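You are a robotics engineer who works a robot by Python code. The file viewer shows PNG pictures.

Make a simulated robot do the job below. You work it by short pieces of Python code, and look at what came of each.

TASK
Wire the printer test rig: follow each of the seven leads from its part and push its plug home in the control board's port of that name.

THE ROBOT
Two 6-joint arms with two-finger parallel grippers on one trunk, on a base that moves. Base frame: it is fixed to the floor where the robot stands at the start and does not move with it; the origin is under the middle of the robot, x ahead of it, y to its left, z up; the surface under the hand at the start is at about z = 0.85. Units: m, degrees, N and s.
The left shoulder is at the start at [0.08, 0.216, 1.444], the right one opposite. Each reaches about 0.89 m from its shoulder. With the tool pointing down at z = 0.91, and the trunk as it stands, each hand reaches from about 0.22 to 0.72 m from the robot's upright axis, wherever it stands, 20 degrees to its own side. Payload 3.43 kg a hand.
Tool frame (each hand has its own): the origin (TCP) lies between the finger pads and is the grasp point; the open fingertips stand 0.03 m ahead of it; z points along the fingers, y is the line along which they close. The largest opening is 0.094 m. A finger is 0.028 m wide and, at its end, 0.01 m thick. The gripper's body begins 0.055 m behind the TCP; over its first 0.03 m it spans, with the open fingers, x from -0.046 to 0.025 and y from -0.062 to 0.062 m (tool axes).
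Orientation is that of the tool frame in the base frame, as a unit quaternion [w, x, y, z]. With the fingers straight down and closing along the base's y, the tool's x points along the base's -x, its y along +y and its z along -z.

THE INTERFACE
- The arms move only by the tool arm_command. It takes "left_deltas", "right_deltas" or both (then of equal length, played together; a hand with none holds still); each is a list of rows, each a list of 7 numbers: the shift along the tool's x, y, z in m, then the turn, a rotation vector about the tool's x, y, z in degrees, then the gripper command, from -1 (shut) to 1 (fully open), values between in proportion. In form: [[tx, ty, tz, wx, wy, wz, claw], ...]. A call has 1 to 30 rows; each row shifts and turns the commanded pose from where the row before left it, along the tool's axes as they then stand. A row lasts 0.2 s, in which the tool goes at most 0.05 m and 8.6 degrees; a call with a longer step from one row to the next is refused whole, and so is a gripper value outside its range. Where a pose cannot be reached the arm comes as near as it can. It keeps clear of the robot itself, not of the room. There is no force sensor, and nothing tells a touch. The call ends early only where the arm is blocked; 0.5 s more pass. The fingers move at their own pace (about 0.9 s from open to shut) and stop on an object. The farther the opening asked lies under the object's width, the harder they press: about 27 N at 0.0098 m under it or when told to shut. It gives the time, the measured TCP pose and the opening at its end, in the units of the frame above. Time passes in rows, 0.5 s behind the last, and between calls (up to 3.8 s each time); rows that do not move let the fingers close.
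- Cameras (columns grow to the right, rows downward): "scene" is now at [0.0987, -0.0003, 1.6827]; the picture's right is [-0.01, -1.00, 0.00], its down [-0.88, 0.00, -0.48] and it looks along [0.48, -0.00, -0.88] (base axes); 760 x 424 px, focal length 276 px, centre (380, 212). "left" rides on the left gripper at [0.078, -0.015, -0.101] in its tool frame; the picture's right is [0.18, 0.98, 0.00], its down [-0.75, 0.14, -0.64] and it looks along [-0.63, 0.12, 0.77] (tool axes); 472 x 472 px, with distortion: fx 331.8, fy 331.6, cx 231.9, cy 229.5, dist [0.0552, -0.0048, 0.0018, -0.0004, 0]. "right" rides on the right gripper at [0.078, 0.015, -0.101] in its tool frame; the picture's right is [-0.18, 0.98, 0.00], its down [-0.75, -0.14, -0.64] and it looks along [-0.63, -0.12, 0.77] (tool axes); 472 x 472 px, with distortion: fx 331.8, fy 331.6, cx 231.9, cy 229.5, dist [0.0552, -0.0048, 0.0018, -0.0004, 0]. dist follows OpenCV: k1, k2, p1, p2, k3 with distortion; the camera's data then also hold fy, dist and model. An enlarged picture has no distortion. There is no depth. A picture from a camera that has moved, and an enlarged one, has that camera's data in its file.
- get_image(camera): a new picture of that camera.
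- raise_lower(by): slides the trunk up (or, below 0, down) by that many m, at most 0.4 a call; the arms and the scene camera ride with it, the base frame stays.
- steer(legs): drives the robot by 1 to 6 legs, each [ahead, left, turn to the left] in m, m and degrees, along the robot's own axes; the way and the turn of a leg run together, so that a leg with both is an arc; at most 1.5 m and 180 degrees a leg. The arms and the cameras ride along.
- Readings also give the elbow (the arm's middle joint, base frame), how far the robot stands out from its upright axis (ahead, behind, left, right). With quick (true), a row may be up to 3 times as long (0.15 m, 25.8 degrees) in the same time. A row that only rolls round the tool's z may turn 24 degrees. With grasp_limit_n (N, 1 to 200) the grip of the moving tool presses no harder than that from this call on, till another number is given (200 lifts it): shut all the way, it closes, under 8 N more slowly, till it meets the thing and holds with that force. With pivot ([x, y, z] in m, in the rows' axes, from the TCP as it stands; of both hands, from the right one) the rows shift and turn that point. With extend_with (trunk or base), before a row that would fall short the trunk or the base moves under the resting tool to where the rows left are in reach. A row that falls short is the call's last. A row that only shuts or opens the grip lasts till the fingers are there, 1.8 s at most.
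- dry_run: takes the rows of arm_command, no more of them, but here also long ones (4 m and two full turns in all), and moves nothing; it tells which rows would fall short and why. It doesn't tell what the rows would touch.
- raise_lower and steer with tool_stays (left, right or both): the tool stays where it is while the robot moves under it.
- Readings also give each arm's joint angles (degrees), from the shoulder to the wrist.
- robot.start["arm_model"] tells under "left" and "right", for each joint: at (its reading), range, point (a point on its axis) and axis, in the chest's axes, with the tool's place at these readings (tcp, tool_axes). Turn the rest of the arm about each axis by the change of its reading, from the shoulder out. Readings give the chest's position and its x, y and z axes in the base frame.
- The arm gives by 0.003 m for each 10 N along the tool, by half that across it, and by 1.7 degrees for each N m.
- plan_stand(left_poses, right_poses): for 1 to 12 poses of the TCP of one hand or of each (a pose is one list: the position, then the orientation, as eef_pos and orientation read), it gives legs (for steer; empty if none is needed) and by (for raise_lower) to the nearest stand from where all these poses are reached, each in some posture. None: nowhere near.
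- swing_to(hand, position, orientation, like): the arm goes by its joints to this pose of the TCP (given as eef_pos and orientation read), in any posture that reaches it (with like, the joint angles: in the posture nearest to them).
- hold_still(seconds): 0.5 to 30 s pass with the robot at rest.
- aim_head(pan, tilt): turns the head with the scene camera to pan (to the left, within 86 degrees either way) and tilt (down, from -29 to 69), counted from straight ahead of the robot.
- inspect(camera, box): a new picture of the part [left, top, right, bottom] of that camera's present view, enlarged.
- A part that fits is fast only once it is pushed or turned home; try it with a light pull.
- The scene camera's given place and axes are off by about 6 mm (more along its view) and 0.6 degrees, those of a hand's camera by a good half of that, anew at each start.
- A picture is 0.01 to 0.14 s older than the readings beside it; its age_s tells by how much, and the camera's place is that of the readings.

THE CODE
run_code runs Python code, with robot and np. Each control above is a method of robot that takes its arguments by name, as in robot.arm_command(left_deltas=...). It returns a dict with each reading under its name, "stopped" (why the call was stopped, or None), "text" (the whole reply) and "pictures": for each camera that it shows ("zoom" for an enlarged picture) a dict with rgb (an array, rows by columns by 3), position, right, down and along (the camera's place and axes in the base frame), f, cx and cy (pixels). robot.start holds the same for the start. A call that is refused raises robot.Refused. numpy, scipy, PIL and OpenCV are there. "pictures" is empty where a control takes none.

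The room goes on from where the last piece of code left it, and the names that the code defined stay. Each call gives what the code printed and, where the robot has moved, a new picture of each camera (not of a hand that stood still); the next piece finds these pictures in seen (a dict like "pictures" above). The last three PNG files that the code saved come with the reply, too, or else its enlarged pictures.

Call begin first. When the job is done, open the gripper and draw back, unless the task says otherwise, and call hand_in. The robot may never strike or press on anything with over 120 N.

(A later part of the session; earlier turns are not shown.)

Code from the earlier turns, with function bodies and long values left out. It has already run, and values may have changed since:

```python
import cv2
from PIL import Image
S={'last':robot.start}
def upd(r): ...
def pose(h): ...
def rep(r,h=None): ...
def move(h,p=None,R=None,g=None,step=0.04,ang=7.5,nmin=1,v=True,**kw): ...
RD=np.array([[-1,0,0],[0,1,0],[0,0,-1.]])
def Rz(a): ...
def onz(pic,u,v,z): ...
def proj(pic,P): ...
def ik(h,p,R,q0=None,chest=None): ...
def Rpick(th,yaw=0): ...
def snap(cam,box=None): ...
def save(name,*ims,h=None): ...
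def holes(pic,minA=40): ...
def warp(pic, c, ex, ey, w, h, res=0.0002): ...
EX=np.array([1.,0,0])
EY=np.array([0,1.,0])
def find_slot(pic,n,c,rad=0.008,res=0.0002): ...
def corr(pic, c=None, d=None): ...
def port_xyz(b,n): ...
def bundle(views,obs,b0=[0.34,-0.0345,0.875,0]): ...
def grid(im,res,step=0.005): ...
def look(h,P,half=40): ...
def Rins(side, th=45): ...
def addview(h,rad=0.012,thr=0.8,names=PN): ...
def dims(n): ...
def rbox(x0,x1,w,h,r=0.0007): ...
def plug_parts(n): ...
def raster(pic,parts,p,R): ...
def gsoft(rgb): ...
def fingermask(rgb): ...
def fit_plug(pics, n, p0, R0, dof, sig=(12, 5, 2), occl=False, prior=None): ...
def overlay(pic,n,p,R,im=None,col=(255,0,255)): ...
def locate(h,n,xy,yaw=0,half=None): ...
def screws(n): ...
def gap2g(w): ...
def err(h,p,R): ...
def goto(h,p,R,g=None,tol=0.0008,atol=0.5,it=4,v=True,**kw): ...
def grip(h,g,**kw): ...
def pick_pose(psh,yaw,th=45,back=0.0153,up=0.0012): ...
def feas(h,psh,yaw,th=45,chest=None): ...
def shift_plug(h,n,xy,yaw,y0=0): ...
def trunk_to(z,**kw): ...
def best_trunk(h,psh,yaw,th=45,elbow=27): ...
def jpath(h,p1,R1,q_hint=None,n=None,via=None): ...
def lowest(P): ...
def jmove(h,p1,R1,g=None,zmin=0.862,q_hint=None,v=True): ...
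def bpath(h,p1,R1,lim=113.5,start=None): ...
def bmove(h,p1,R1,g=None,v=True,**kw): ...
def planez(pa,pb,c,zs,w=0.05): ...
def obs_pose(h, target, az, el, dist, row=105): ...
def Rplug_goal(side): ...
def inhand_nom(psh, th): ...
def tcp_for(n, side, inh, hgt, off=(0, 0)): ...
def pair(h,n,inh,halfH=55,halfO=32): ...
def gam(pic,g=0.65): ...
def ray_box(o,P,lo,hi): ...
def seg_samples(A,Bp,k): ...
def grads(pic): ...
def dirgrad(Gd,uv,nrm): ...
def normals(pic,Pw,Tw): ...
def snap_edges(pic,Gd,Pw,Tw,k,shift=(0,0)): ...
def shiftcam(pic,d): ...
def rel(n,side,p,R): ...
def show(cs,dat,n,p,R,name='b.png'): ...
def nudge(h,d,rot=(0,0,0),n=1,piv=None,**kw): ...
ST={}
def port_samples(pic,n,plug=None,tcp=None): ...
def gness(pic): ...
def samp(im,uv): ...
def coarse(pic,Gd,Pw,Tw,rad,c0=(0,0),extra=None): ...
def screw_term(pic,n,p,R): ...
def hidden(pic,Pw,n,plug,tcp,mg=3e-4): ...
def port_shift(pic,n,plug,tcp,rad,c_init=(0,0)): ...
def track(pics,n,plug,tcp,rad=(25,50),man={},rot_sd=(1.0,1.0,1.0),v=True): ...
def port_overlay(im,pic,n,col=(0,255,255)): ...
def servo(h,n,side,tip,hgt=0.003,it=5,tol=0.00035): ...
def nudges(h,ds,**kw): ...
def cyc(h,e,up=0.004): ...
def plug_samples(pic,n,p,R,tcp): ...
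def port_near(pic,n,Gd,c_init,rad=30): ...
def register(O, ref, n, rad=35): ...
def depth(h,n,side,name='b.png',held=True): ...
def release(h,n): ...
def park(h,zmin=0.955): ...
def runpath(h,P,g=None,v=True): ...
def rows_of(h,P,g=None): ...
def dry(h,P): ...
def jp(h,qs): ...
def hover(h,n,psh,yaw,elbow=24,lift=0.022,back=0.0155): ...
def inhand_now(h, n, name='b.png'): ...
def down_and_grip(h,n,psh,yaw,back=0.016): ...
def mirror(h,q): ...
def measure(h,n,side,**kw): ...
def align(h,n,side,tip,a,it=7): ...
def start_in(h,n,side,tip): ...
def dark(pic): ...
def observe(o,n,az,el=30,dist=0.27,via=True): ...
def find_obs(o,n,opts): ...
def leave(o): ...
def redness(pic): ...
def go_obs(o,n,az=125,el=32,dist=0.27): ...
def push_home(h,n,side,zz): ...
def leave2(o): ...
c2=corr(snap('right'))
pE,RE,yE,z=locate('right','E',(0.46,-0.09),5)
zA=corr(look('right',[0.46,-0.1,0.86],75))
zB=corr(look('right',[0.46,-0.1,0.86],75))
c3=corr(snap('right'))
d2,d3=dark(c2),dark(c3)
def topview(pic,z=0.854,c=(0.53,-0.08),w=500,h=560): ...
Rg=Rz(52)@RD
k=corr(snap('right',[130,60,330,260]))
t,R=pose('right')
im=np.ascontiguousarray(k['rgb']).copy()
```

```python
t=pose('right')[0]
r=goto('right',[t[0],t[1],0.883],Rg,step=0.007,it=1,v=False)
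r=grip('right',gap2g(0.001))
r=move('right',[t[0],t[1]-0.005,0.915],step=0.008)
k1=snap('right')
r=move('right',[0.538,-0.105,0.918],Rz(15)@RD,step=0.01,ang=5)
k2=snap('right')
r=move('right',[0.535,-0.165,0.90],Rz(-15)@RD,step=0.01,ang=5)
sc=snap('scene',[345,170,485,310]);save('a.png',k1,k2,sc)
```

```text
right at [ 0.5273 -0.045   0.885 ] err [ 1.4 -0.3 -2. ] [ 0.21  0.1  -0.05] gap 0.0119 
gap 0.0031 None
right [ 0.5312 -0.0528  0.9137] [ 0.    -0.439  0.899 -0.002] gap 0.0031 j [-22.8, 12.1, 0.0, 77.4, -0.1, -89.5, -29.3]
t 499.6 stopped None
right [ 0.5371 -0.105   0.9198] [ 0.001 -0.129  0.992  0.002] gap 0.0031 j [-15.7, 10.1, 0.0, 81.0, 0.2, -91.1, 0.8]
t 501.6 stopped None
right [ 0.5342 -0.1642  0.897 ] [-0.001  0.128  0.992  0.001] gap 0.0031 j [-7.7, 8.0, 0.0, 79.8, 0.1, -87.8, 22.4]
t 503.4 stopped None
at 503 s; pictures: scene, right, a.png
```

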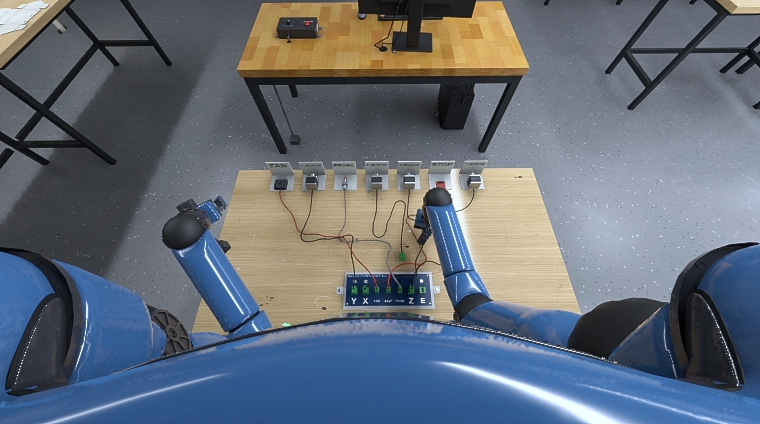

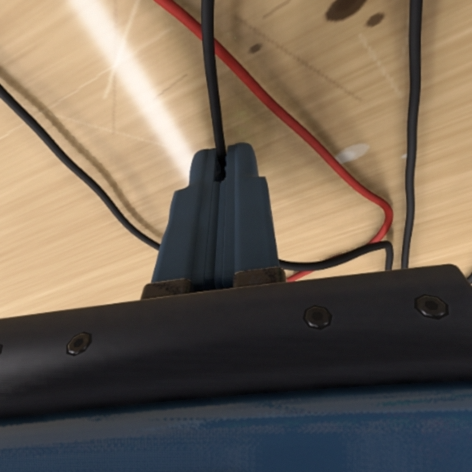

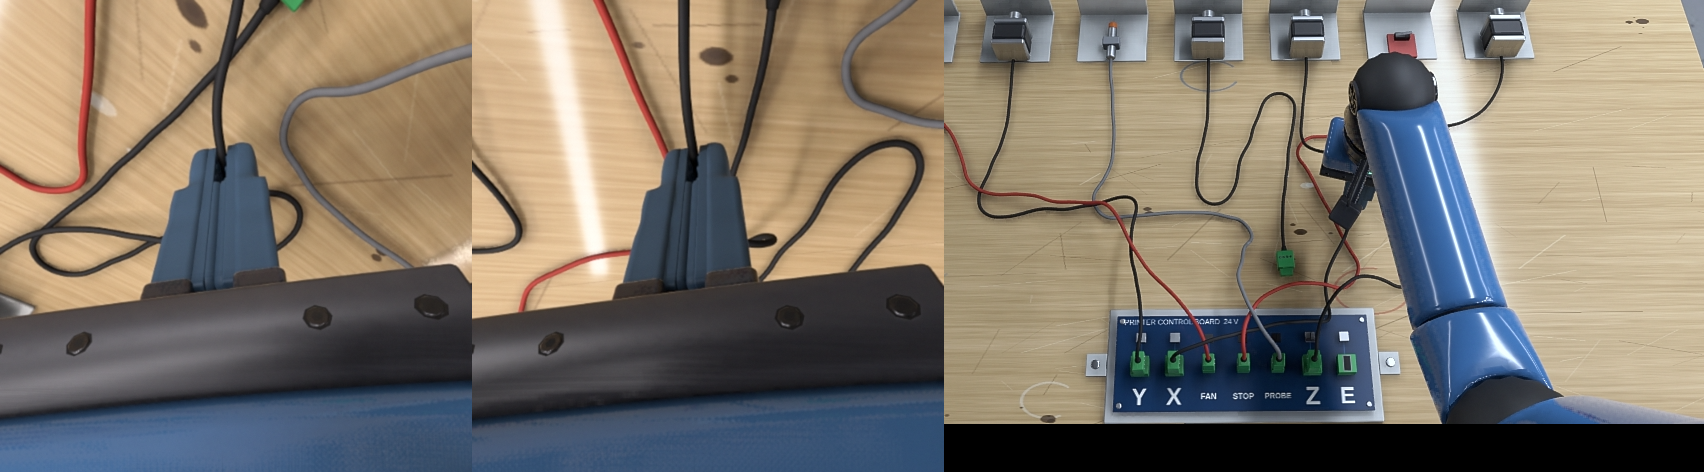

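```python
r=move('right',[0.54,-0.17,0.885],Rz(-15)@RD,step=0.006)
r=grip('right',gap2g(0.014))
r=move('right',[0.54,-0.17,0.93],step=0.012)
r=bmove('right',[0.52,-0.15,1.0],RD)
r=bmove('right',[0.47,-0.085,1.01],RD,gap2g(0.06));upd(robot.hold_still(seconds=0.5))
pE,RE,yE,z=locate('right','E',(0.463,-0.084),5);print(feas('right',pE,yE))
c2=corr(snap('right'));sc=snap('scene',[345,170,485,310]);save('a.png',topview(c2,c=(0.49,-0.1)),sc)
```

```text
right [ 0.5407 -0.1684  0.8869] [-0.001  0.132  0.991  0.   ] gap 0.0031 j [-6.9, 9.2, 0.0, 76.3, 0.1, -85.4, 22.1]
t 504.4 stopped None
gap 0.0142 None
right [ 0.5389 -0.1691  0.9317] [-0.002  0.131  0.991  0.   ] gap 0.0142 j [-7.0, 8.2, 0.0, 85.4, 0.0, -93.6, 22.1]
t 506.4 stopped None
bulge 0 low 0.902 [ -10.     6.3    0.   100.4    0.  -106.7   10. ]
right [ 0.5226 -0.152   0.9975] [ 0.004  0.001  1.    -0.002] gap 0.0142 j [-9.9, 6.2, 0.0, 100.1, -0.3, -105.8, 10.0]
t 508.0 stopped None
bulge 0 low 0.967 [ -21.6    1.9    0.   107.5    0.  -109.4   21.6]
right [ 0.4682 -0.0851  1.0103] [-0.004  0.002  1.     0.   ] gap 0.0603 j [-21.7, 1.7, 0.0, 107.7, 0.1, -109.7, 21.9]
t 509.8 stopped None
E shoulder [ 0.455  -0.0789  0.856 ] yaw 2.9 cost 461.0
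[(1.46, 34, -112)]
at 510 s; pictures: scene, right, a.png
```

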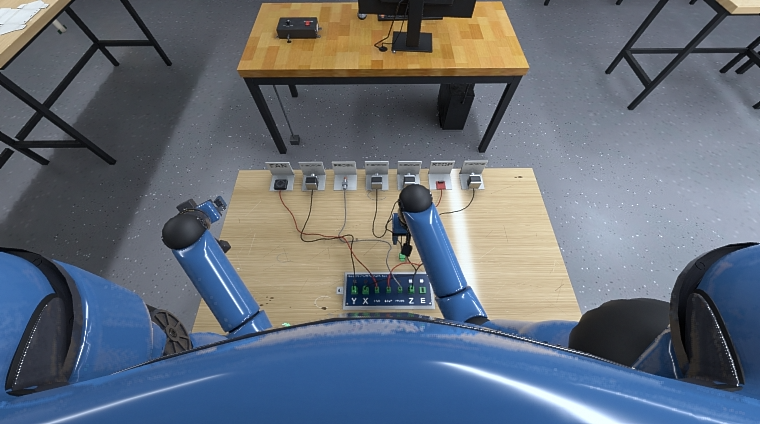

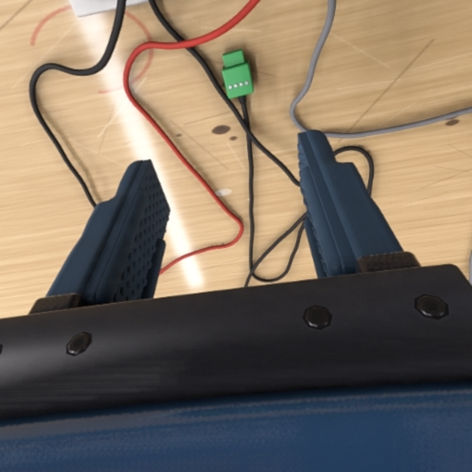

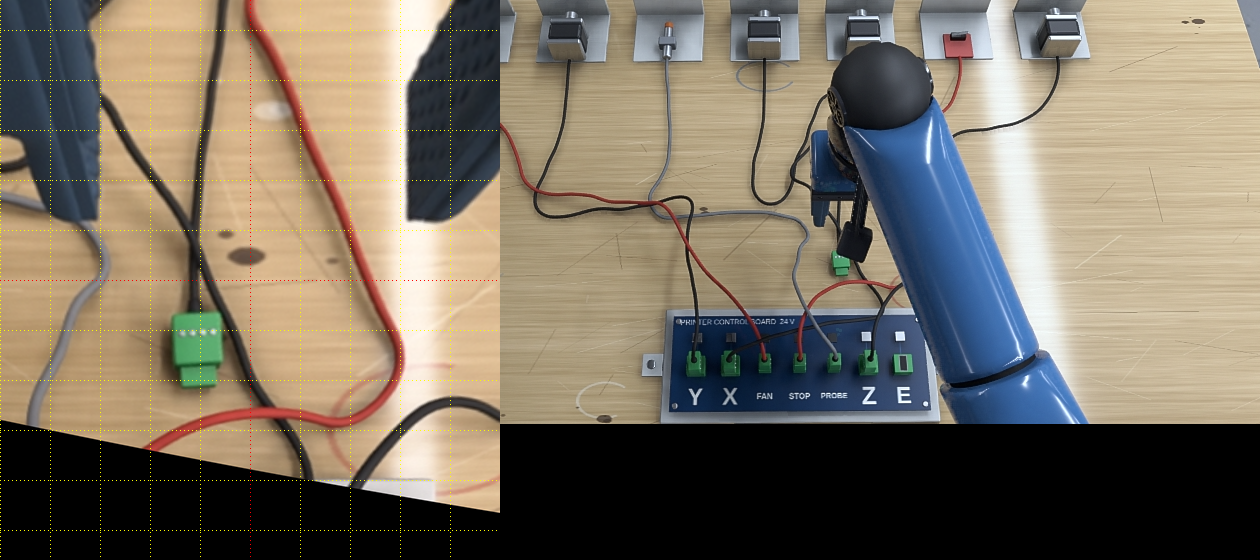

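```python
cV=c2
C=S['last']['chest position']
for cz in [1.46,1.47,1.475,1.48]:
    out=[]
    for th,back in [(25,-0.011),(30,-0.011),(30,0.016),(38,0.016),(45,0.016),(45,-0.011)]:
        p,R=pick_pose(pE,yE,th,back);q,e=ik('right',p,R,[0,30,0,50,0,-110,0],chest=[C[0],C[1],cz]);out.append((th,back,int(q[3]),int(q[5]),e))
    print(cz,out)
p,R=pick_pose(pE,yE,30,0.016)
r=bmove('right',p+[0.03,0,0.075],R,gap2g(0.05),lim=114.5);upd(robot.hold_still(seconds=0.5))
cH=corr(snap('right'));save('a.png',cV,cH)
```

```text
1.46 [(25, -0.011, 78, -113, 0.0), (30, -0.011, 72, -115, 0.0014), (30, 0.016, 65, -113, 0.0), (38, 0.016, 52, -114, 0.0), (45, 0.016, 34, -111, 0.0), (45, -0.011, 43, -115, 0.0074)]
1.47 [(25, -0.011, 76, -111, 0.0), (30, -0.011, 70, -113, 0.0), (30, 0.016, 63, -111, 0.0), (38, 0.016, 48, -112, 0.0), (45, 0.016, 27, -107, 0.0), (45, -0.011, 43, -114, 0.0)]
1.475 [(25, -0.011, 75, -110, 0.0), (30, -0.011, 69, -112, 0.0), (30, 0.016, 61, -110, 0.0), (38, 0.016, 46, -110, 0.0), (45, 0.016, 21, -104, 0.0), (45, -0.011, 41, -113, 0.0)]
1.48 [(25, -0.011, 74, -109, 0.0), (30, -0.011, 67, -111, 0.0), (30, 0.016, 60, -109, 0.0), (38, 0.016, 44, -109, 0.0), (45, 0.016, 12, -99, 0.0009), (45, -0.011, 39, -111, 0.0)]
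Traceback (most recent call last):
  File "code102", line 10, in <module>
    r=bmove('right',p+[0.03,0,0.075],R,gap2g(0.05),lim=114.5);upd(robot.hold_still(seconds=0.5))
  File "code32", line 16, in bmove
    P,bl,qs=bpath(h,p1,R1,**kw);lo=lowest(P)
            ~~~~~^^^^^^^^^^^^^^
  File "code32", line 14, in bpath
    raise RuntimeError('no path %s'%qs)
RuntimeError: no path [array([ -20.6,    3.5,    0. ,  103.9,    1.9, -112.5,   21. ]), array([ -19.6,    5.6,    0. ,   99.4,    3.5, -114.8,   20. ])]
at 510 s; pictures: none, as the robot has not moved
```

```python
p,R=pick_pose(pE,yE,30,0.016)
for d in [(0.04,0.06),(0.05,0.06),(0.06,0.06),(0.05,0.05)]:
    print(d,ik('right',p+[d[0],0,d[1]],R))
r=bmove('right',[0.53,-0.08,0.965],RD,gap2g(0.05))
r=bmove('right',p+[0.05,0,0.055],R,lim=114.5);upd(robot.hold_still(seconds=0.5))
cH=corr(snap('right'));save('a.png',cV,cH)
```

```text
(0.04, 0.06) (array([ -16.8,   26. ,    0. ,   57.3,    7.5, -112.3,   14.9]), 0.0)
(0.05, 0.06) (array([ -16.5,   28.1,    0. ,   53.8,    7.2, -111. ,   14.4]), 0.0)
(0.06, 0.06) (array([ -16.1,   30.4,    0. ,   49.9,    7. , -109.5,   13.8]), 0.0)
(0.05, 0.05) (array([ -16.5,   28.8,    0. ,   50.8,    7.1, -108.7,   14.1]), 0.0)
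bulge 0 low 0.935 [-19.2  10.    0.   89.4   0.  -99.3  19.2]
right [ 0.5288 -0.0792  0.9673] [ 0.    -0.002  1.    -0.001] gap 0.0503 j [-19.4, 9.9, 0.0, 89.7, 0.0, -99.8, 19.1]
t 512.0 stopped None
bulge 0 low 0.906 [ -16.5   28.3    0.    52.5    7.2 -110.    14.2]
right [ 0.5245 -0.0789  0.939 ] [-0.259 -0.025  0.966 -0.005] gap 0.0503 j [-16.4, 28.3, 0.0, 52.5, 7.2, -110.0, 14.1]
t 513.8 stopped None
at 514 s; pictures: scene, right, a.png
```

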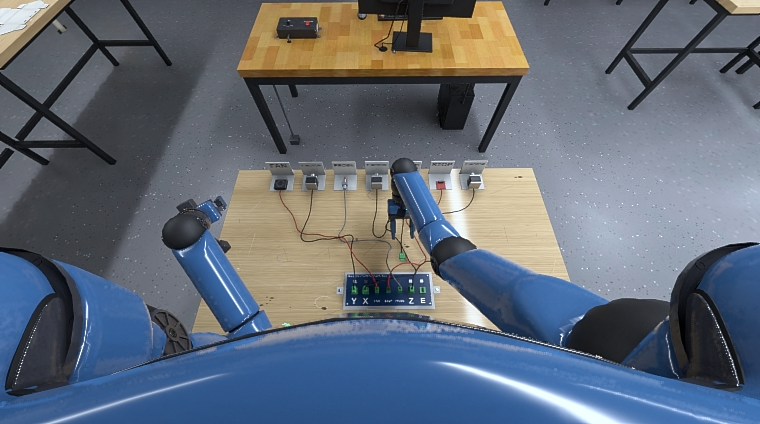

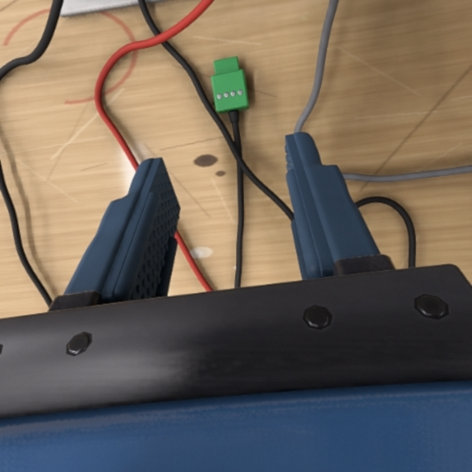

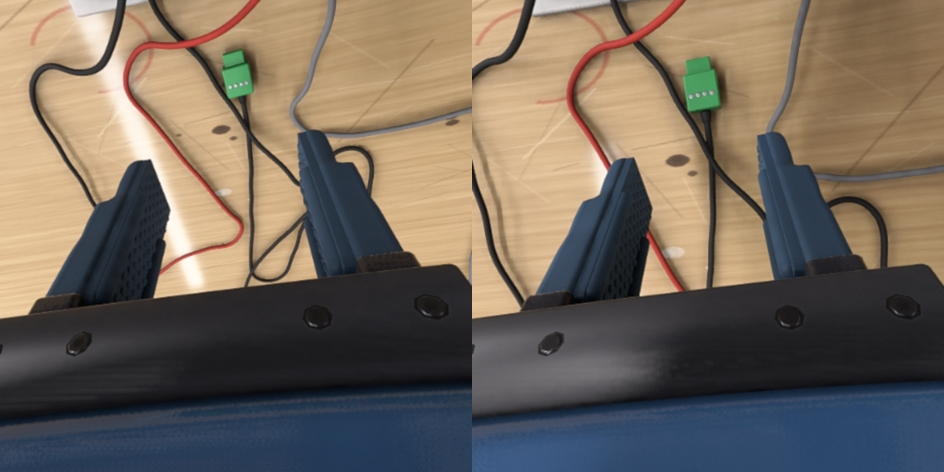

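```python
rH=redness(cH)
for u in [170,190,205,220,235]:
    rv=redness(cV);v=int(np.argmax(rv[5:60,u]))+5
    zs=np.arange(0.852,0.96,0.001);P=np.array([onz(cV,u,v,z) for z in zs]);s=samp(rH,proj(cH,P)[None])[0]
    print((u,v),P[s.argmax()].round(3),round(float(s.max()),2))
pE,RE,yE,z=locate('right','E',(0.463,-0.079),3)
zH=corr(look('right',pE,70))
save('a.png',*[grid(warp(zH,[pE[0],pE[1],zz],RE[:,1],RE[:,0],440,520,0.00016),0.00016,0.005) for zz in(0.853,0.862)])
```

```text
(170, 46) [ 0.435 -0.118  0.863] 0.57
(190, 44) [ 0.435 -0.104  0.872] 0.58
(205, 39) [ 0.433 -0.093  0.879] 0.58
(220, 31) [ 0.429 -0.083  0.885] 0.57
(235, 21) [ 0.428 -0.074  0.872] 0.15
E shoulder [ 0.4544 -0.0802  0.856 ] yaw 2.4 cost 934.3
at 514 s; pictures: a.png
```

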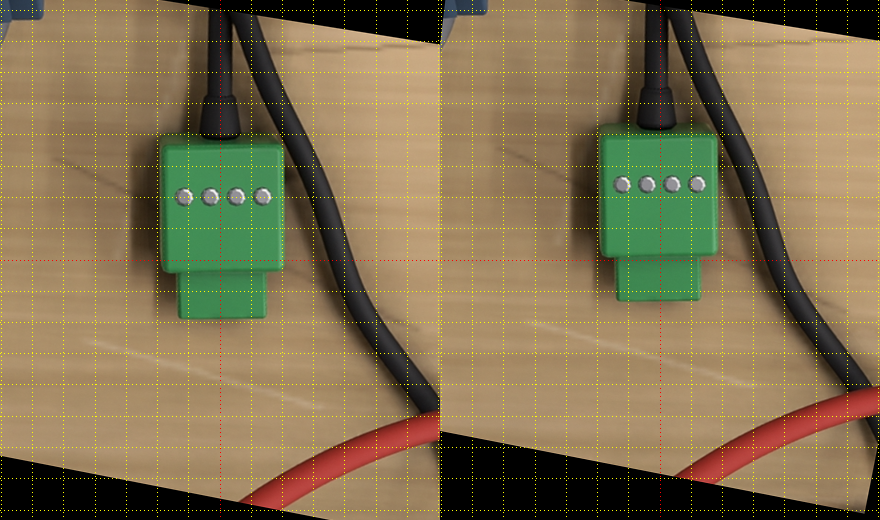

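```python
def EP(th,a,hh,lat=0.001):
    p,R=pick_pose(pE,yE,th,back=-a,up=hh);return p+Rz(yE)@[0,lat,0],R
r=grip('right',gap2g(0.023))
p,R=EP(30,-0.03,0.055);r=move('right',p,R,step=0.01)
trunk_to(S['last']['chest position'][2]-0.02)
p,R=EP(30,-0.012,0.035);r=move('right',p,R,step=0.008)
trunk_to(1.473)
p,R=EP(30,0.008,0.017);r=goto('right',p,R,step=0.005,it=2,tol=0.001)
upd(robot.hold_still(seconds=0.5));k1=corr(snap('right',[150,90,310,250]))
t,R=pose('right');im=np.ascontiguousarray(gam(k1)['rgb']).copy()
for s in(1,-1):
    P=np.array([t+R@[-.014,s*y_,0.03] for y_ in(0.0115,0.0215)]);P[:,2]=0.855;P+=Rz(yE)@[-0.003,0,0]
    cv2.polylines(im,[np.round(proj(k1,P)).astype(np.int32)],False,(255,0,255),2)
save('a.png',im)
```

```text
gap 0.0234 None
right [ 0.4852 -0.0782  0.9399] [-0.258 -0.025  0.966 -0.006] gap 0.0234 j [-17.8, 20.8, 0.0, 64.5, 8.2, -114.1, 16.3]
t 516.2 stopped None
chest [0.0557, -0.0029, 1.4892] None
right [ 0.4691 -0.0772  0.9187] [-0.258 -0.019  0.966 -0.008] gap 0.0234 j [-18.5, 17.8, 0.0, 68.1, 8.5, -114.7, 17.8]
t 518.1 stopped None
chest [0.0563, -0.0023, 1.4718] None
  err [-13.   -1.2   1. ] [0.1  0.21 0.16]
FAR time: 520.0
left_eef_pos: [0.5015, 0.4729, 1.0708]
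left_orientation: [0.382, -0.275, 0.874, 0.118]
left_finger_gap: 0.0934
left_joint angles: [35.7, -6.3, 0.0, 121.9, 0.9, -68.5, -0.8]
left_elbow: [0.1335, 0.2131, 1.1068]
right_eef_pos: [0.4623, -0.0782, 0.899]
right_orientation: [-0.257, -0.019, 0.966, -0.006]
right_finger_gap: 0.0234
right_joint angles: [-18.7, 16.3, 0.0, 70.1, 8.7, -114.8, 18.0]
right_elbow: [0.2644, -0.1743, 1.1347]
right hand out of reach, approached as far as the arm can: row 3 (row 3: joint 5 at its end (1 is at the shoulder); short by 0.005 m and 0.0 degrees)
right joints allow a turn about the tool's z of: [150.0, -190.0]
trunk travel left (down, up): [-0.802, 0.038]
robot x, y, heading: [0.051, 0.0006, -0.0]
stands out: [0.57, 0.371, 0.54, 0.306]
chest position: [0.0562, -0.0023, 1.4718]
chest axes: [[1.0, -0.0005, -0.0004], [0.0005, 1.0, -0.0001], [0.0004, 0.0001, 1.0]]
head pan, tilt: [-0.3, 61.1]
right at [ 0.4623 -0.0782  0.899 ] err [-13.   -1.2   1. ] [0.1  0.21 0.16] gap 0.0234
at 520 s; pictures: scene, right, left, a.png
```

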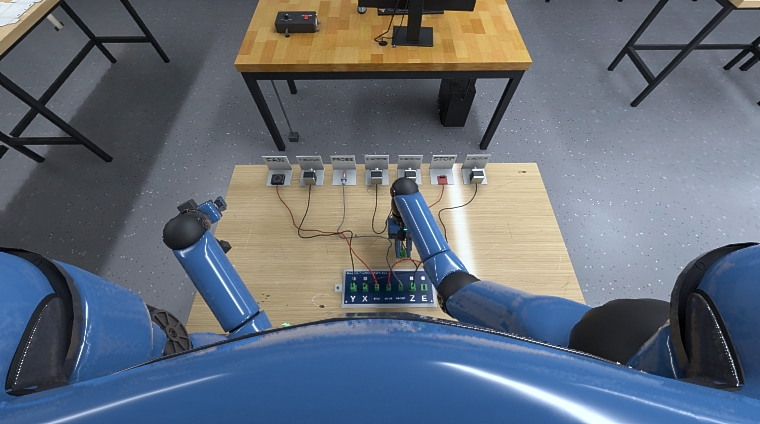

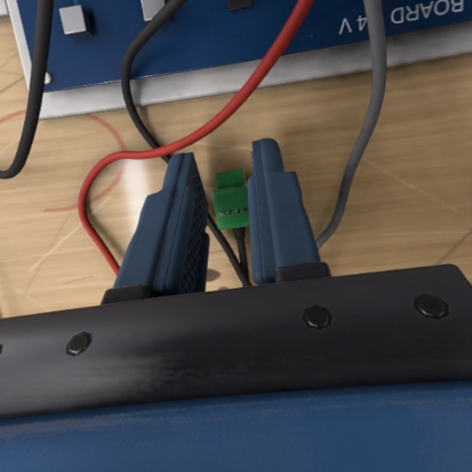

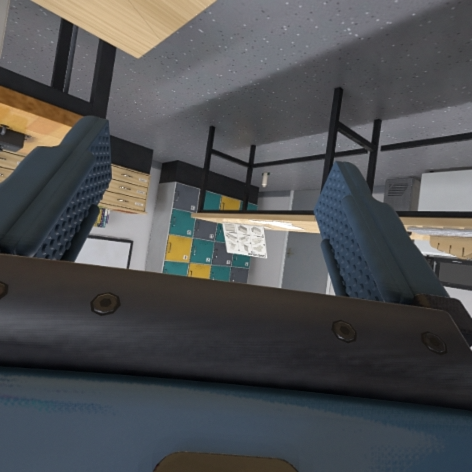

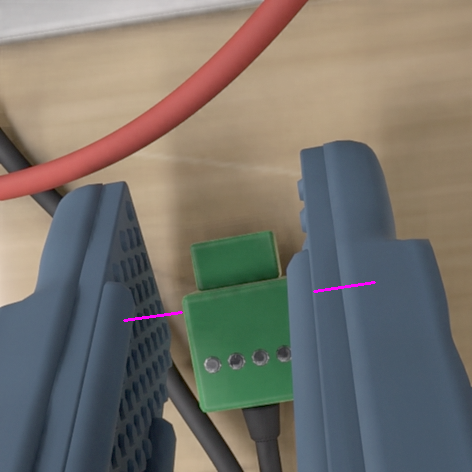

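```python
trunk_to(1.490)
p,R=EP(30,-0.003,0.018);r=move('right',p,R,step=0.006,v=False)
p,R=EP(30,0.0105,0.016);print(ik('right',p,R));r=goto('right',p,R,step=0.004,it=2,tol=0.001)
def foot(name):
    upd(robot.hold_still(seconds=0.5));k1=corr(snap('right',[140,90,320,270]))
    t,R=pose('right');im=np.ascontiguousarray(gam(k1)['rgb']).copy();g=S['last']['right_finger_gap']/2
    for s in(1,-1):
        P=np.array([t+R@[-.014,s*y_,0.03] for y_ in(g,g+.01)]);P[:,2]=0.855
        cv2.polylines(im,[np.round(proj(k1,P)).astype(np.int32)],False,(255,0,255),2)
    im=overlay(k1,'E',pE,RE,im,col=(0,255,255))
    save(name,im);print('apex in plug frame',(RE.T@(t+R@[-.014,0,.03]-pE)*1000).round(1))
foot('a.png')
```

```text
chest [0.055, -0.0029, 1.4865] None
(array([ -19. ,   14.3,    0. ,   70.3,    8.9, -113.3,   18. ]), 0.0)
  err [ 2.5 -0.  -0.6] [0.1  0.21 0.16]
  err [-0.  -0.9 -0.8] [-0.52  0.19  0.08]
right at [ 0.4481 -0.0798  0.9001] err [-1.3  0.3 -1.1] [ 0.08 -0.38  0.05] gap 0.0234 
apex in plug frame [ 9.5 -0.7 11.1]
at 525 s; pictures: scene, right, left, a.png
```

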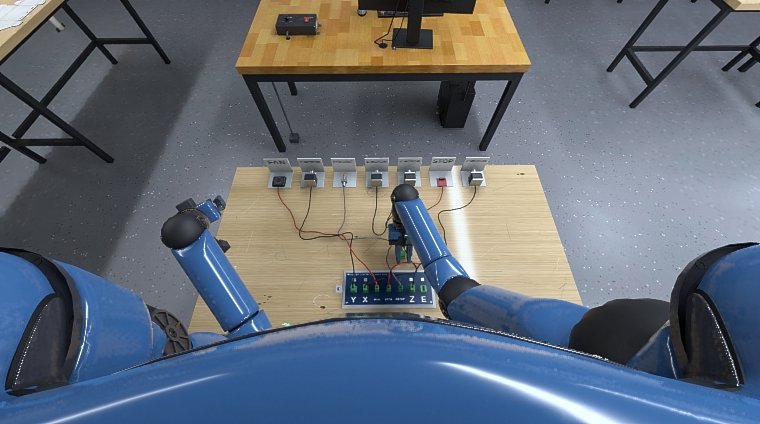

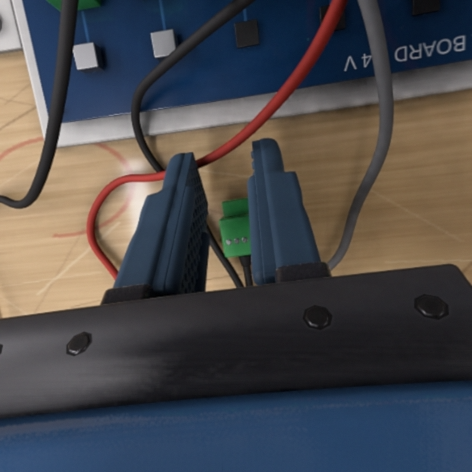

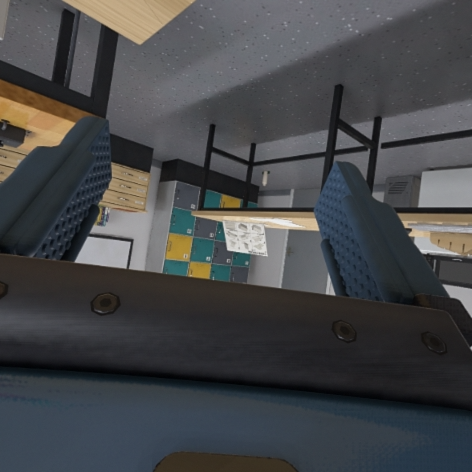

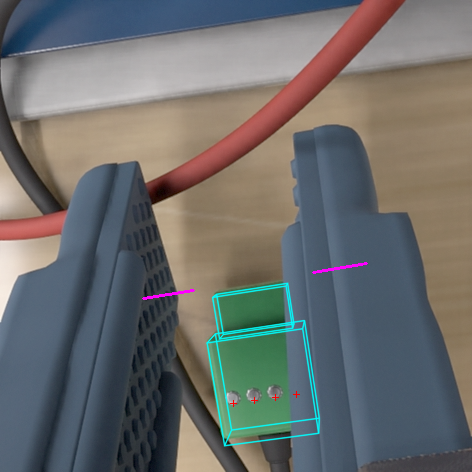

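```python
trunk_to(S['last']['chest position'][2]-0.0135)
p,R=EP(30,0.0095,0.0022);r=goto('right',p,R,step=0.004,it=1,tol=0.0012,v=False)
foot('k1.png')
p,R=EP(30,-0.003,0.0022);r=goto('right',p,R,step=0.003,it=0,v=False)
foot('k2.png')
p,R=EP(30,-0.016,0.0022);r=goto('right',p,R,step=0.003,it=0,v=False)
foot('k3.png')
save('a.png',*[np.array(Image.open(f'k{i}.png')) for i in(1,2,3)])
```

```text
chest [0.0553, -0.003, 1.4777] None
right at [ 0.4473 -0.0785  0.8849] err [ 0.5 -1.   0.3] [ 0.23  0.1  -0.23] gap 0.0232 
apex in plug frame [10.2 -1.8 -4.4]
right at [ 0.4609 -0.0813  0.8829] err [-0.7  2.3  2.3] [-0.26 -0.02  0.14] gap 0.0233 
apex in plug frame [-3.5  1.  -5.9]
right at [ 0.4729 -0.0784  0.8868] err [ 0.3 -0.  -1.6] [ 0.21 -0.01  0.13] gap 0.0233 
apex in plug frame [-15.5  -0.8  -2.2]
at 531 s; pictures: scene, right, left, k2.png, k3.png, a.png
```

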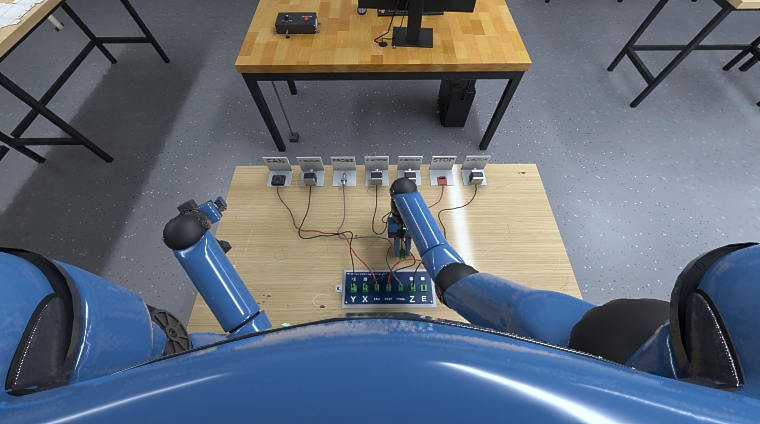

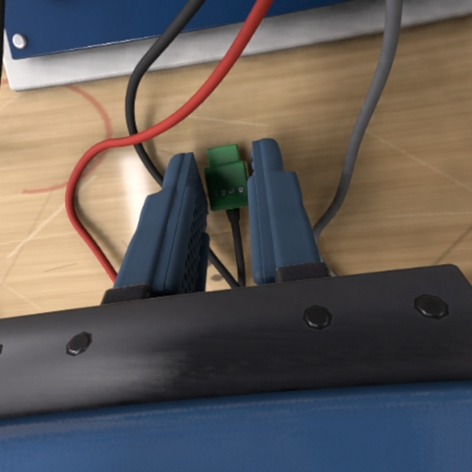

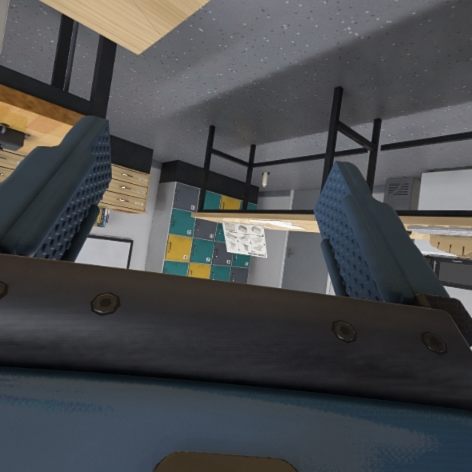

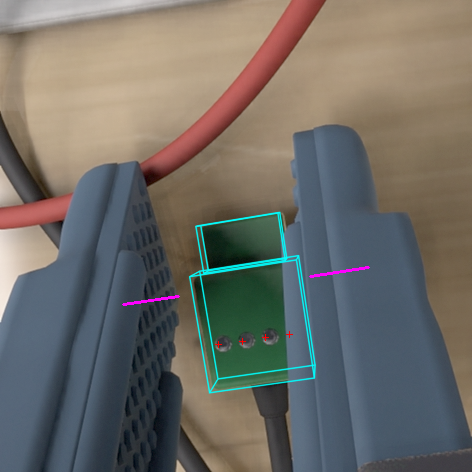

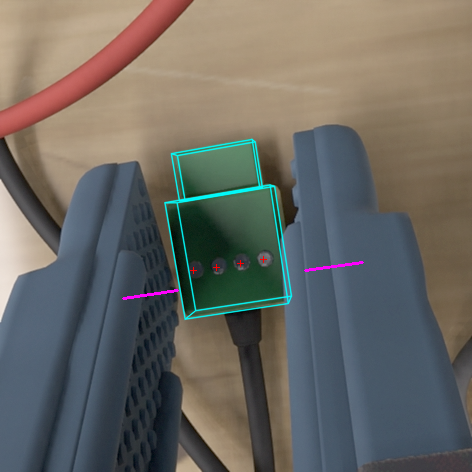

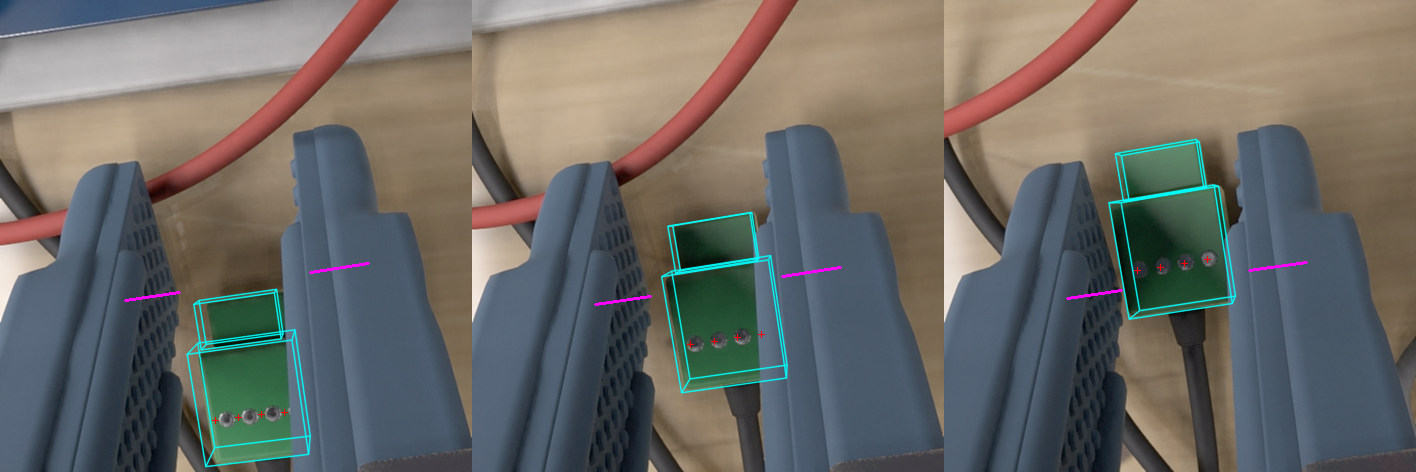

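```python
print(S['last']['chest position'])
by=1.470-S['last']['chest position'][2]
r=upd(robot.raise_lower(by=float(by),tool_stays='right'));rep(r,'right');print(r['chest position'])
p,R=EP(30,-0.0165,0.0018,0.0);r=goto('right',p,R,step=0.003,it=1,v=False)
P=[pose('right')]+[EP(th,-0.0165,0.0018,0.0) for th in np.arange(32,45.1,1.625)]
P[-1]=EP(45,-0.0165,0.0015,0.0);print(dry('right',P));runpath('right',P)
r=goto('right',*P[-1],step=0.003,it=2,tol=0.001)
foot('a.png')
```

```text
[0.0565, -0.0026, 1.4765]
right [ 0.4726 -0.0785  0.8869] [-0.259 -0.019  0.966 -0.007] gap 0.0233 j [-18.3, 18.9, 0.0, 64.5, 8.4, -112.2, 17.2]
t 531.6 stopped None
[0.0555, -0.0026, 1.4684]
right at [ 0.4732 -0.0802  0.8853] err [ 0.6  0.8 -0.5] [-0.38  0.08 -0.31] gap 0.0233 
every row is in reach
right [ 0.4827 -0.0787  0.8824] [-0.381 -0.02   0.924 -0.01 ] gap 0.0233 j [-16.6, 35.5, 0.0, 29.6, 10.4, -108.8, 13.6]
t 534.8 stopped None
  err [-0.4  0.9 -1.5] [ 0.06 -0.28  0.18]
  err [-0.3 -0.2  0.2] [ 0.18  0.19 -0.12]
right at [ 0.4825 -0.0788  0.8824] err [-0.3 -0.2  0.2] [ 0.18  0.19 -0.12] gap 0.0232 
apex in plug frame [-17.1  -0.1  -4.5]
at 536 s; pictures: scene, right, left, a.png
```

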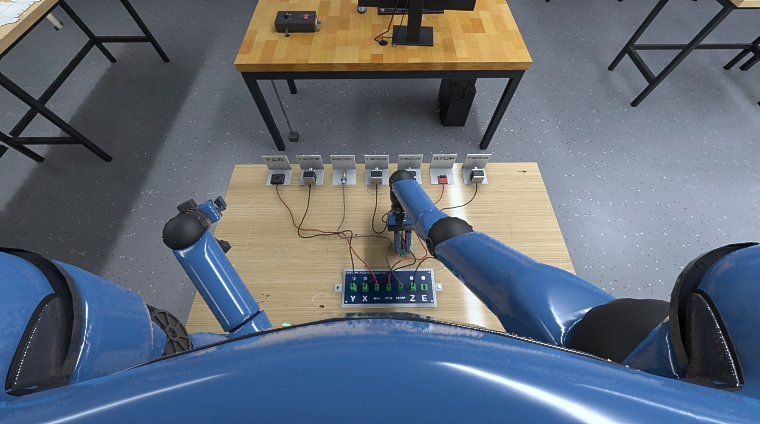

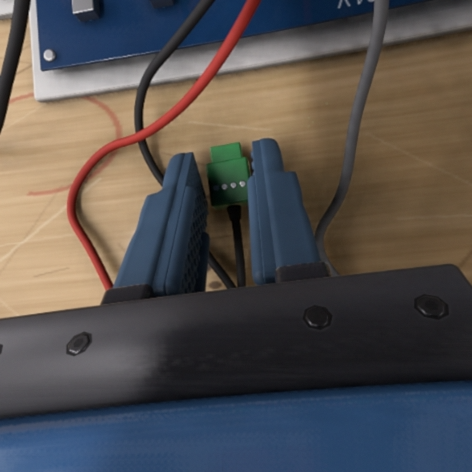

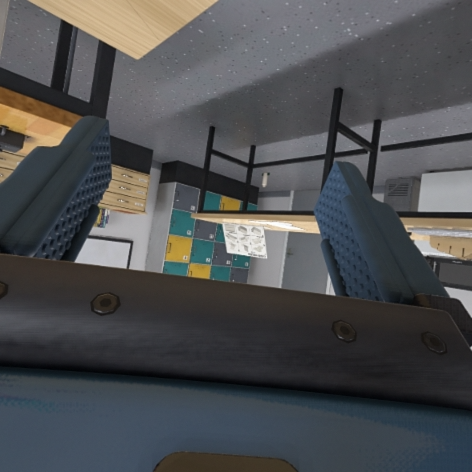

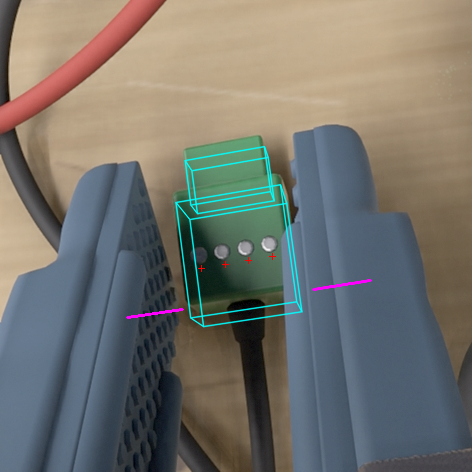

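```python
nudge('right',[-0.0018,0,0],n=2)
r=grip('right',-1)
ih=inhand_now('right','E')
```

```text
gap 0.018 None
in hand [ 1.1 -0.5 36.7] score 0.81 tcp [ 0.4791 -0.0767  0.8812]
at 538 s; pictures: scene, right, b.png
```

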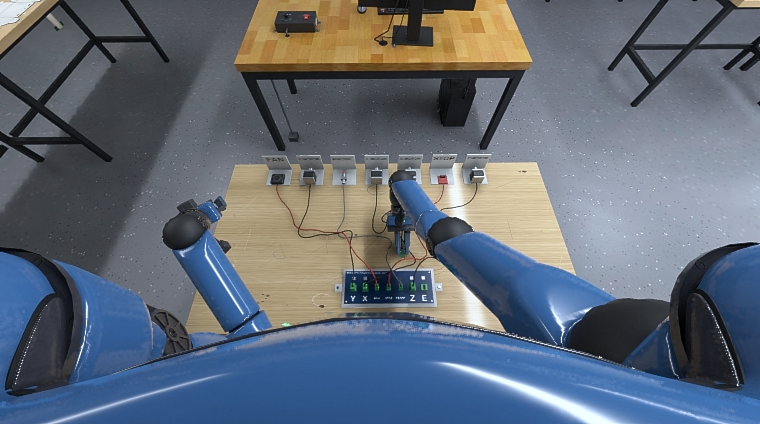

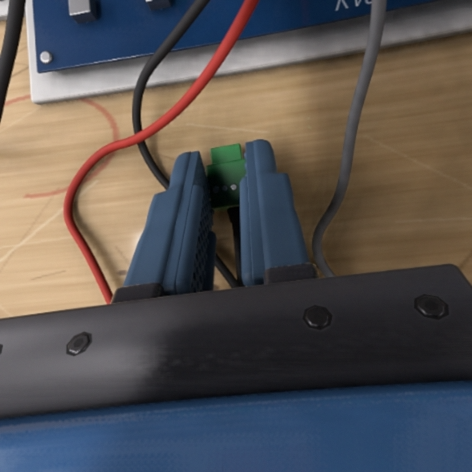

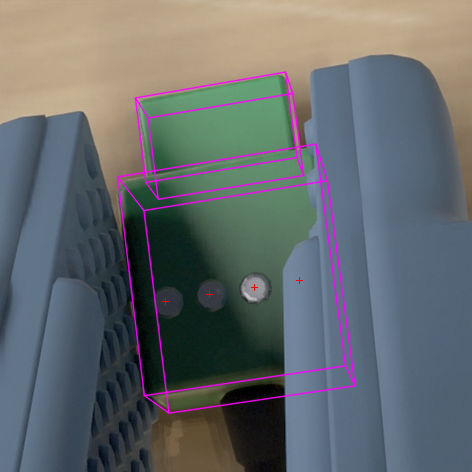

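```python
ST['inh']=inhand_nom(ih,45);ST['inh'][0][1]=0.0
trunk_to(1.507)
r=bmove('right',[0.505,-0.08,0.96],Rz(10)@Rpick(18),lim=114.5)
s1=snap('scene',[345,170,485,310])
r=bmove('right',[0.47,-0.11,1.02],Rz(35)@Rpick(-8),lim=114.5)
s2=snap('scene',[345,170,485,310]);save('a.png',s1,s2)
```

```text
chest [0.0552, -0.0034, 1.507] None
bulge 0 low 0.888 [ -19.2   16.6    0.    77.4    3.  -111.7    9.8]
right [ 0.5055 -0.0812  0.9619] [-0.158 -0.087  0.984 -0.013] gap 0.0179 j [-19.0, 16.4, 0.0, 77.7, 3.0, -112.1, 9.6]
t 540.9 stopped None
bulge 0 low 0.929 [ -16.4   -3.5    0.   114.8    2.6 -103.6  -17.9]
right [ 0.4701 -0.1085  1.0202] [ 0.069 -0.298  0.952  0.021] gap 0.0179 j [-16.9, -3.6, 0.0, 114.5, 2.5, -103.0, -17.2]
t 542.8 stopped None
at 543 s; pictures: scene, right, left, a.png
```

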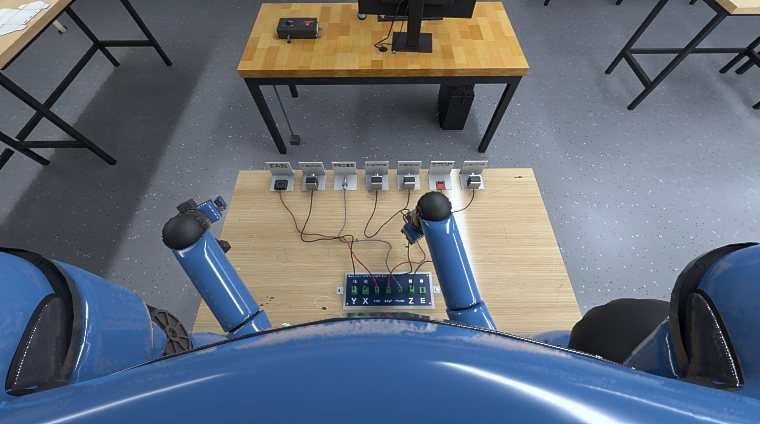

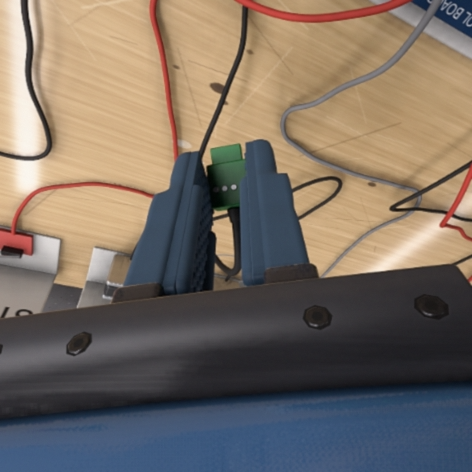

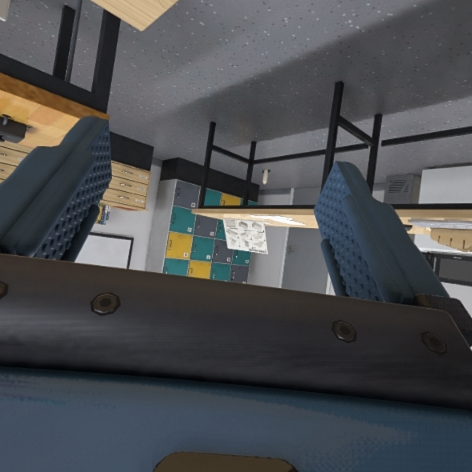

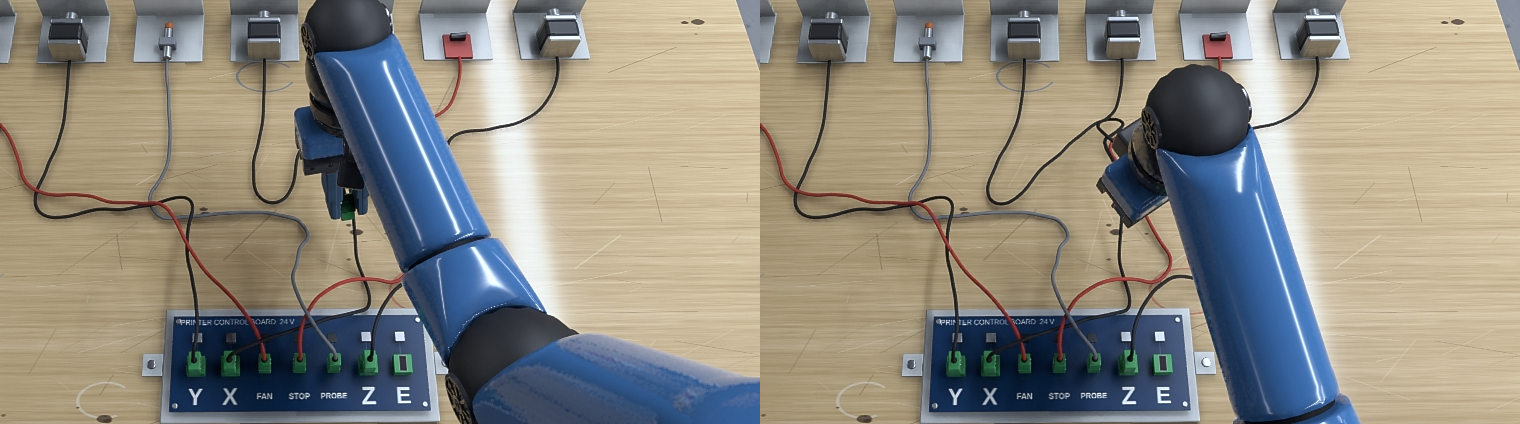

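```python
p,R=tcp_for('E',-1,ST['inh'],0.085)
P,bl,qs=bpath('right',p+[0.008,-0.003,0],R,lim=114.5);print(qs[-1],dry('right',P),lowest(P).min())
runpath('right',P)
s1=snap('scene',[345,170,505,320])
p,R=tcp_for('E',-1,ST['inh'],0.035);r=move('right',p,R,step=0.008)
s2=snap('scene',[345,170,505,320]);save('a.png',s1,s2)
```

```text
[  23.1  -19.     0.   113.7   43.6 -109.6 -103.6] every row is in reach 0.9644807918986603
right [ 0.3524 -0.1663  0.9927] [-0.269  0.655 -0.652 -0.272] gap 0.0179 j [23.2, -18.9, 0.0, 113.1, 43.3, -109.4, -104.1]
t 546.2 stopped None
right [ 0.3432 -0.164   0.9466] [-0.269  0.655 -0.652 -0.272] gap 0.0179 j [23.1, -19.6, 0.0, 105.4, 41.7, -103.1, -109.9]
t 547.9 stopped None
at 548 s; pictures: scene, right, a.png
```

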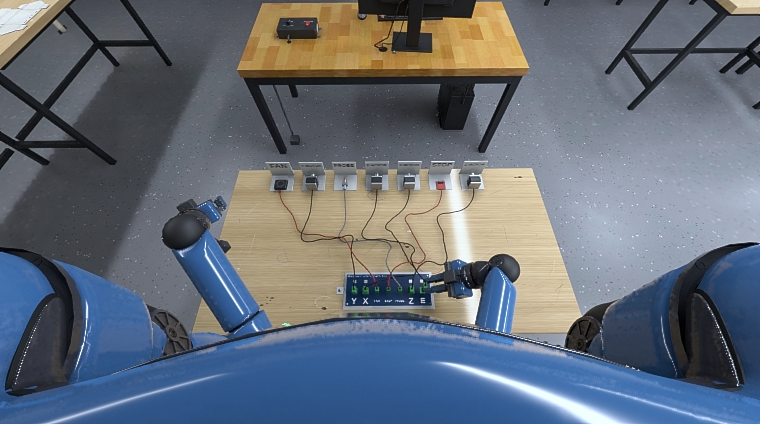

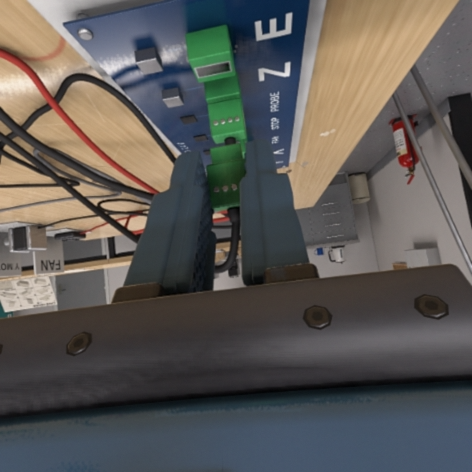

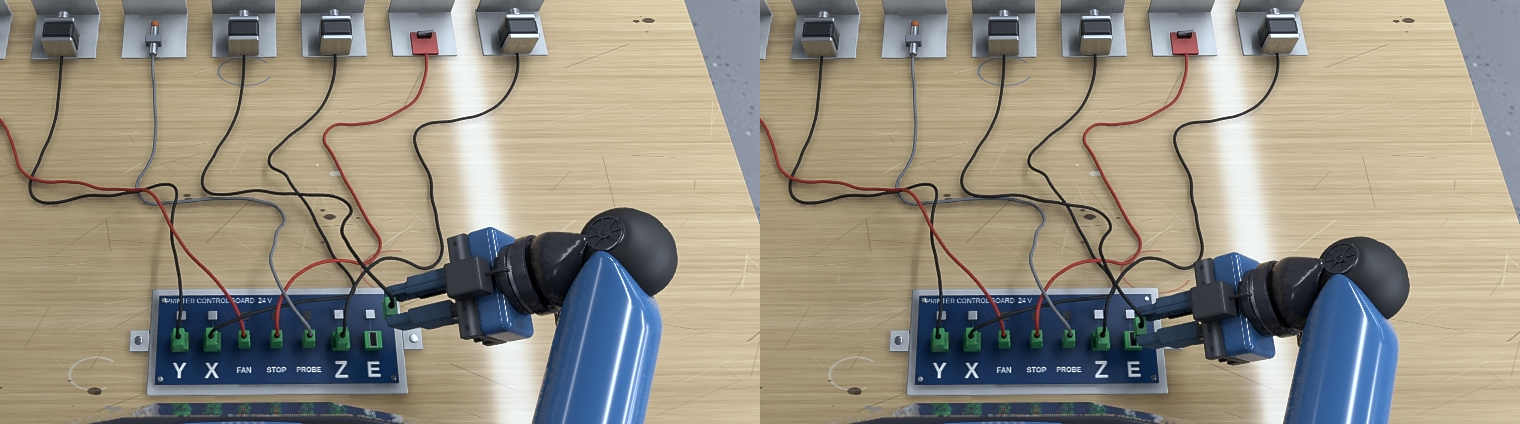

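```python
runpath('left',jp('left',[[20,-15,0,124,15,-76,-35]]))
go_obs('left','E',az=127,el=32,dist=0.275)
p,R=tcp_for('E',-1,ST['inh'],0.012);r=goto('right',p,R,step=0.008,it=0)
tip,a=measure('right','E',-1,v=True)
```

```text
left [0.4972 0.2888 1.0479] [0.31  0.127 0.942 0.017] gap 0.0934 j [19.6, -14.6, 0.0, 123.4, 14.4, -75.6, -34.4]
t 550.2 stopped None
[-64.  -30.2   0.  124.1  -4.5 -55.3  10. ] left hand would fall short: row 14 (row 14: the arm would meet the robot's body; short by 0.006 m and 1.0 degrees; no cl
[[0.5, 0.29, 1.05], [0.5, 0.26, 1.05], [0.5, 0.22, 1.05], [0.49, 0.19, 1.05], [0.49, 0.16, 1.05], [0.48, 0.13, 1.05], [0.46, 0.1, 1.05], [0.45, 0.07, 1.05], [0.43, 0.04, 1.04], [0.41, 0.02, 1.04], [0.38, 0.0, 1.03], [0.36, -0.01, 1.02], [0.33, -0.03, 1.01], [0.31, -0.04, 1.01], [0.28, -0.05, 1.0]] [1.012 1.012 1.012 1.012 1.013 1.014 1.016 1.017 1.01  1.002 0.995 0.988
 0.981 0.973 0.966]
Traceback (most recent call last):
  File "code112", line 3, in <module>
    go_obs('left','E',az=127,el=32,dist=0.275)
    ~~~~~~^^^^^^^^^^^^^^^^^^^^^^^^^^^^^^^^^^^^
  File "code90", line 7, in go_obs
    assert 'every row' in tx and lowest(P).min()>0.958
           ^^^^^^^^^^^^^^^^^^^^^^^^^^^^^^^^^^^^^^^^^^^
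AssertionError
at 550 s; pictures: scene, left
```

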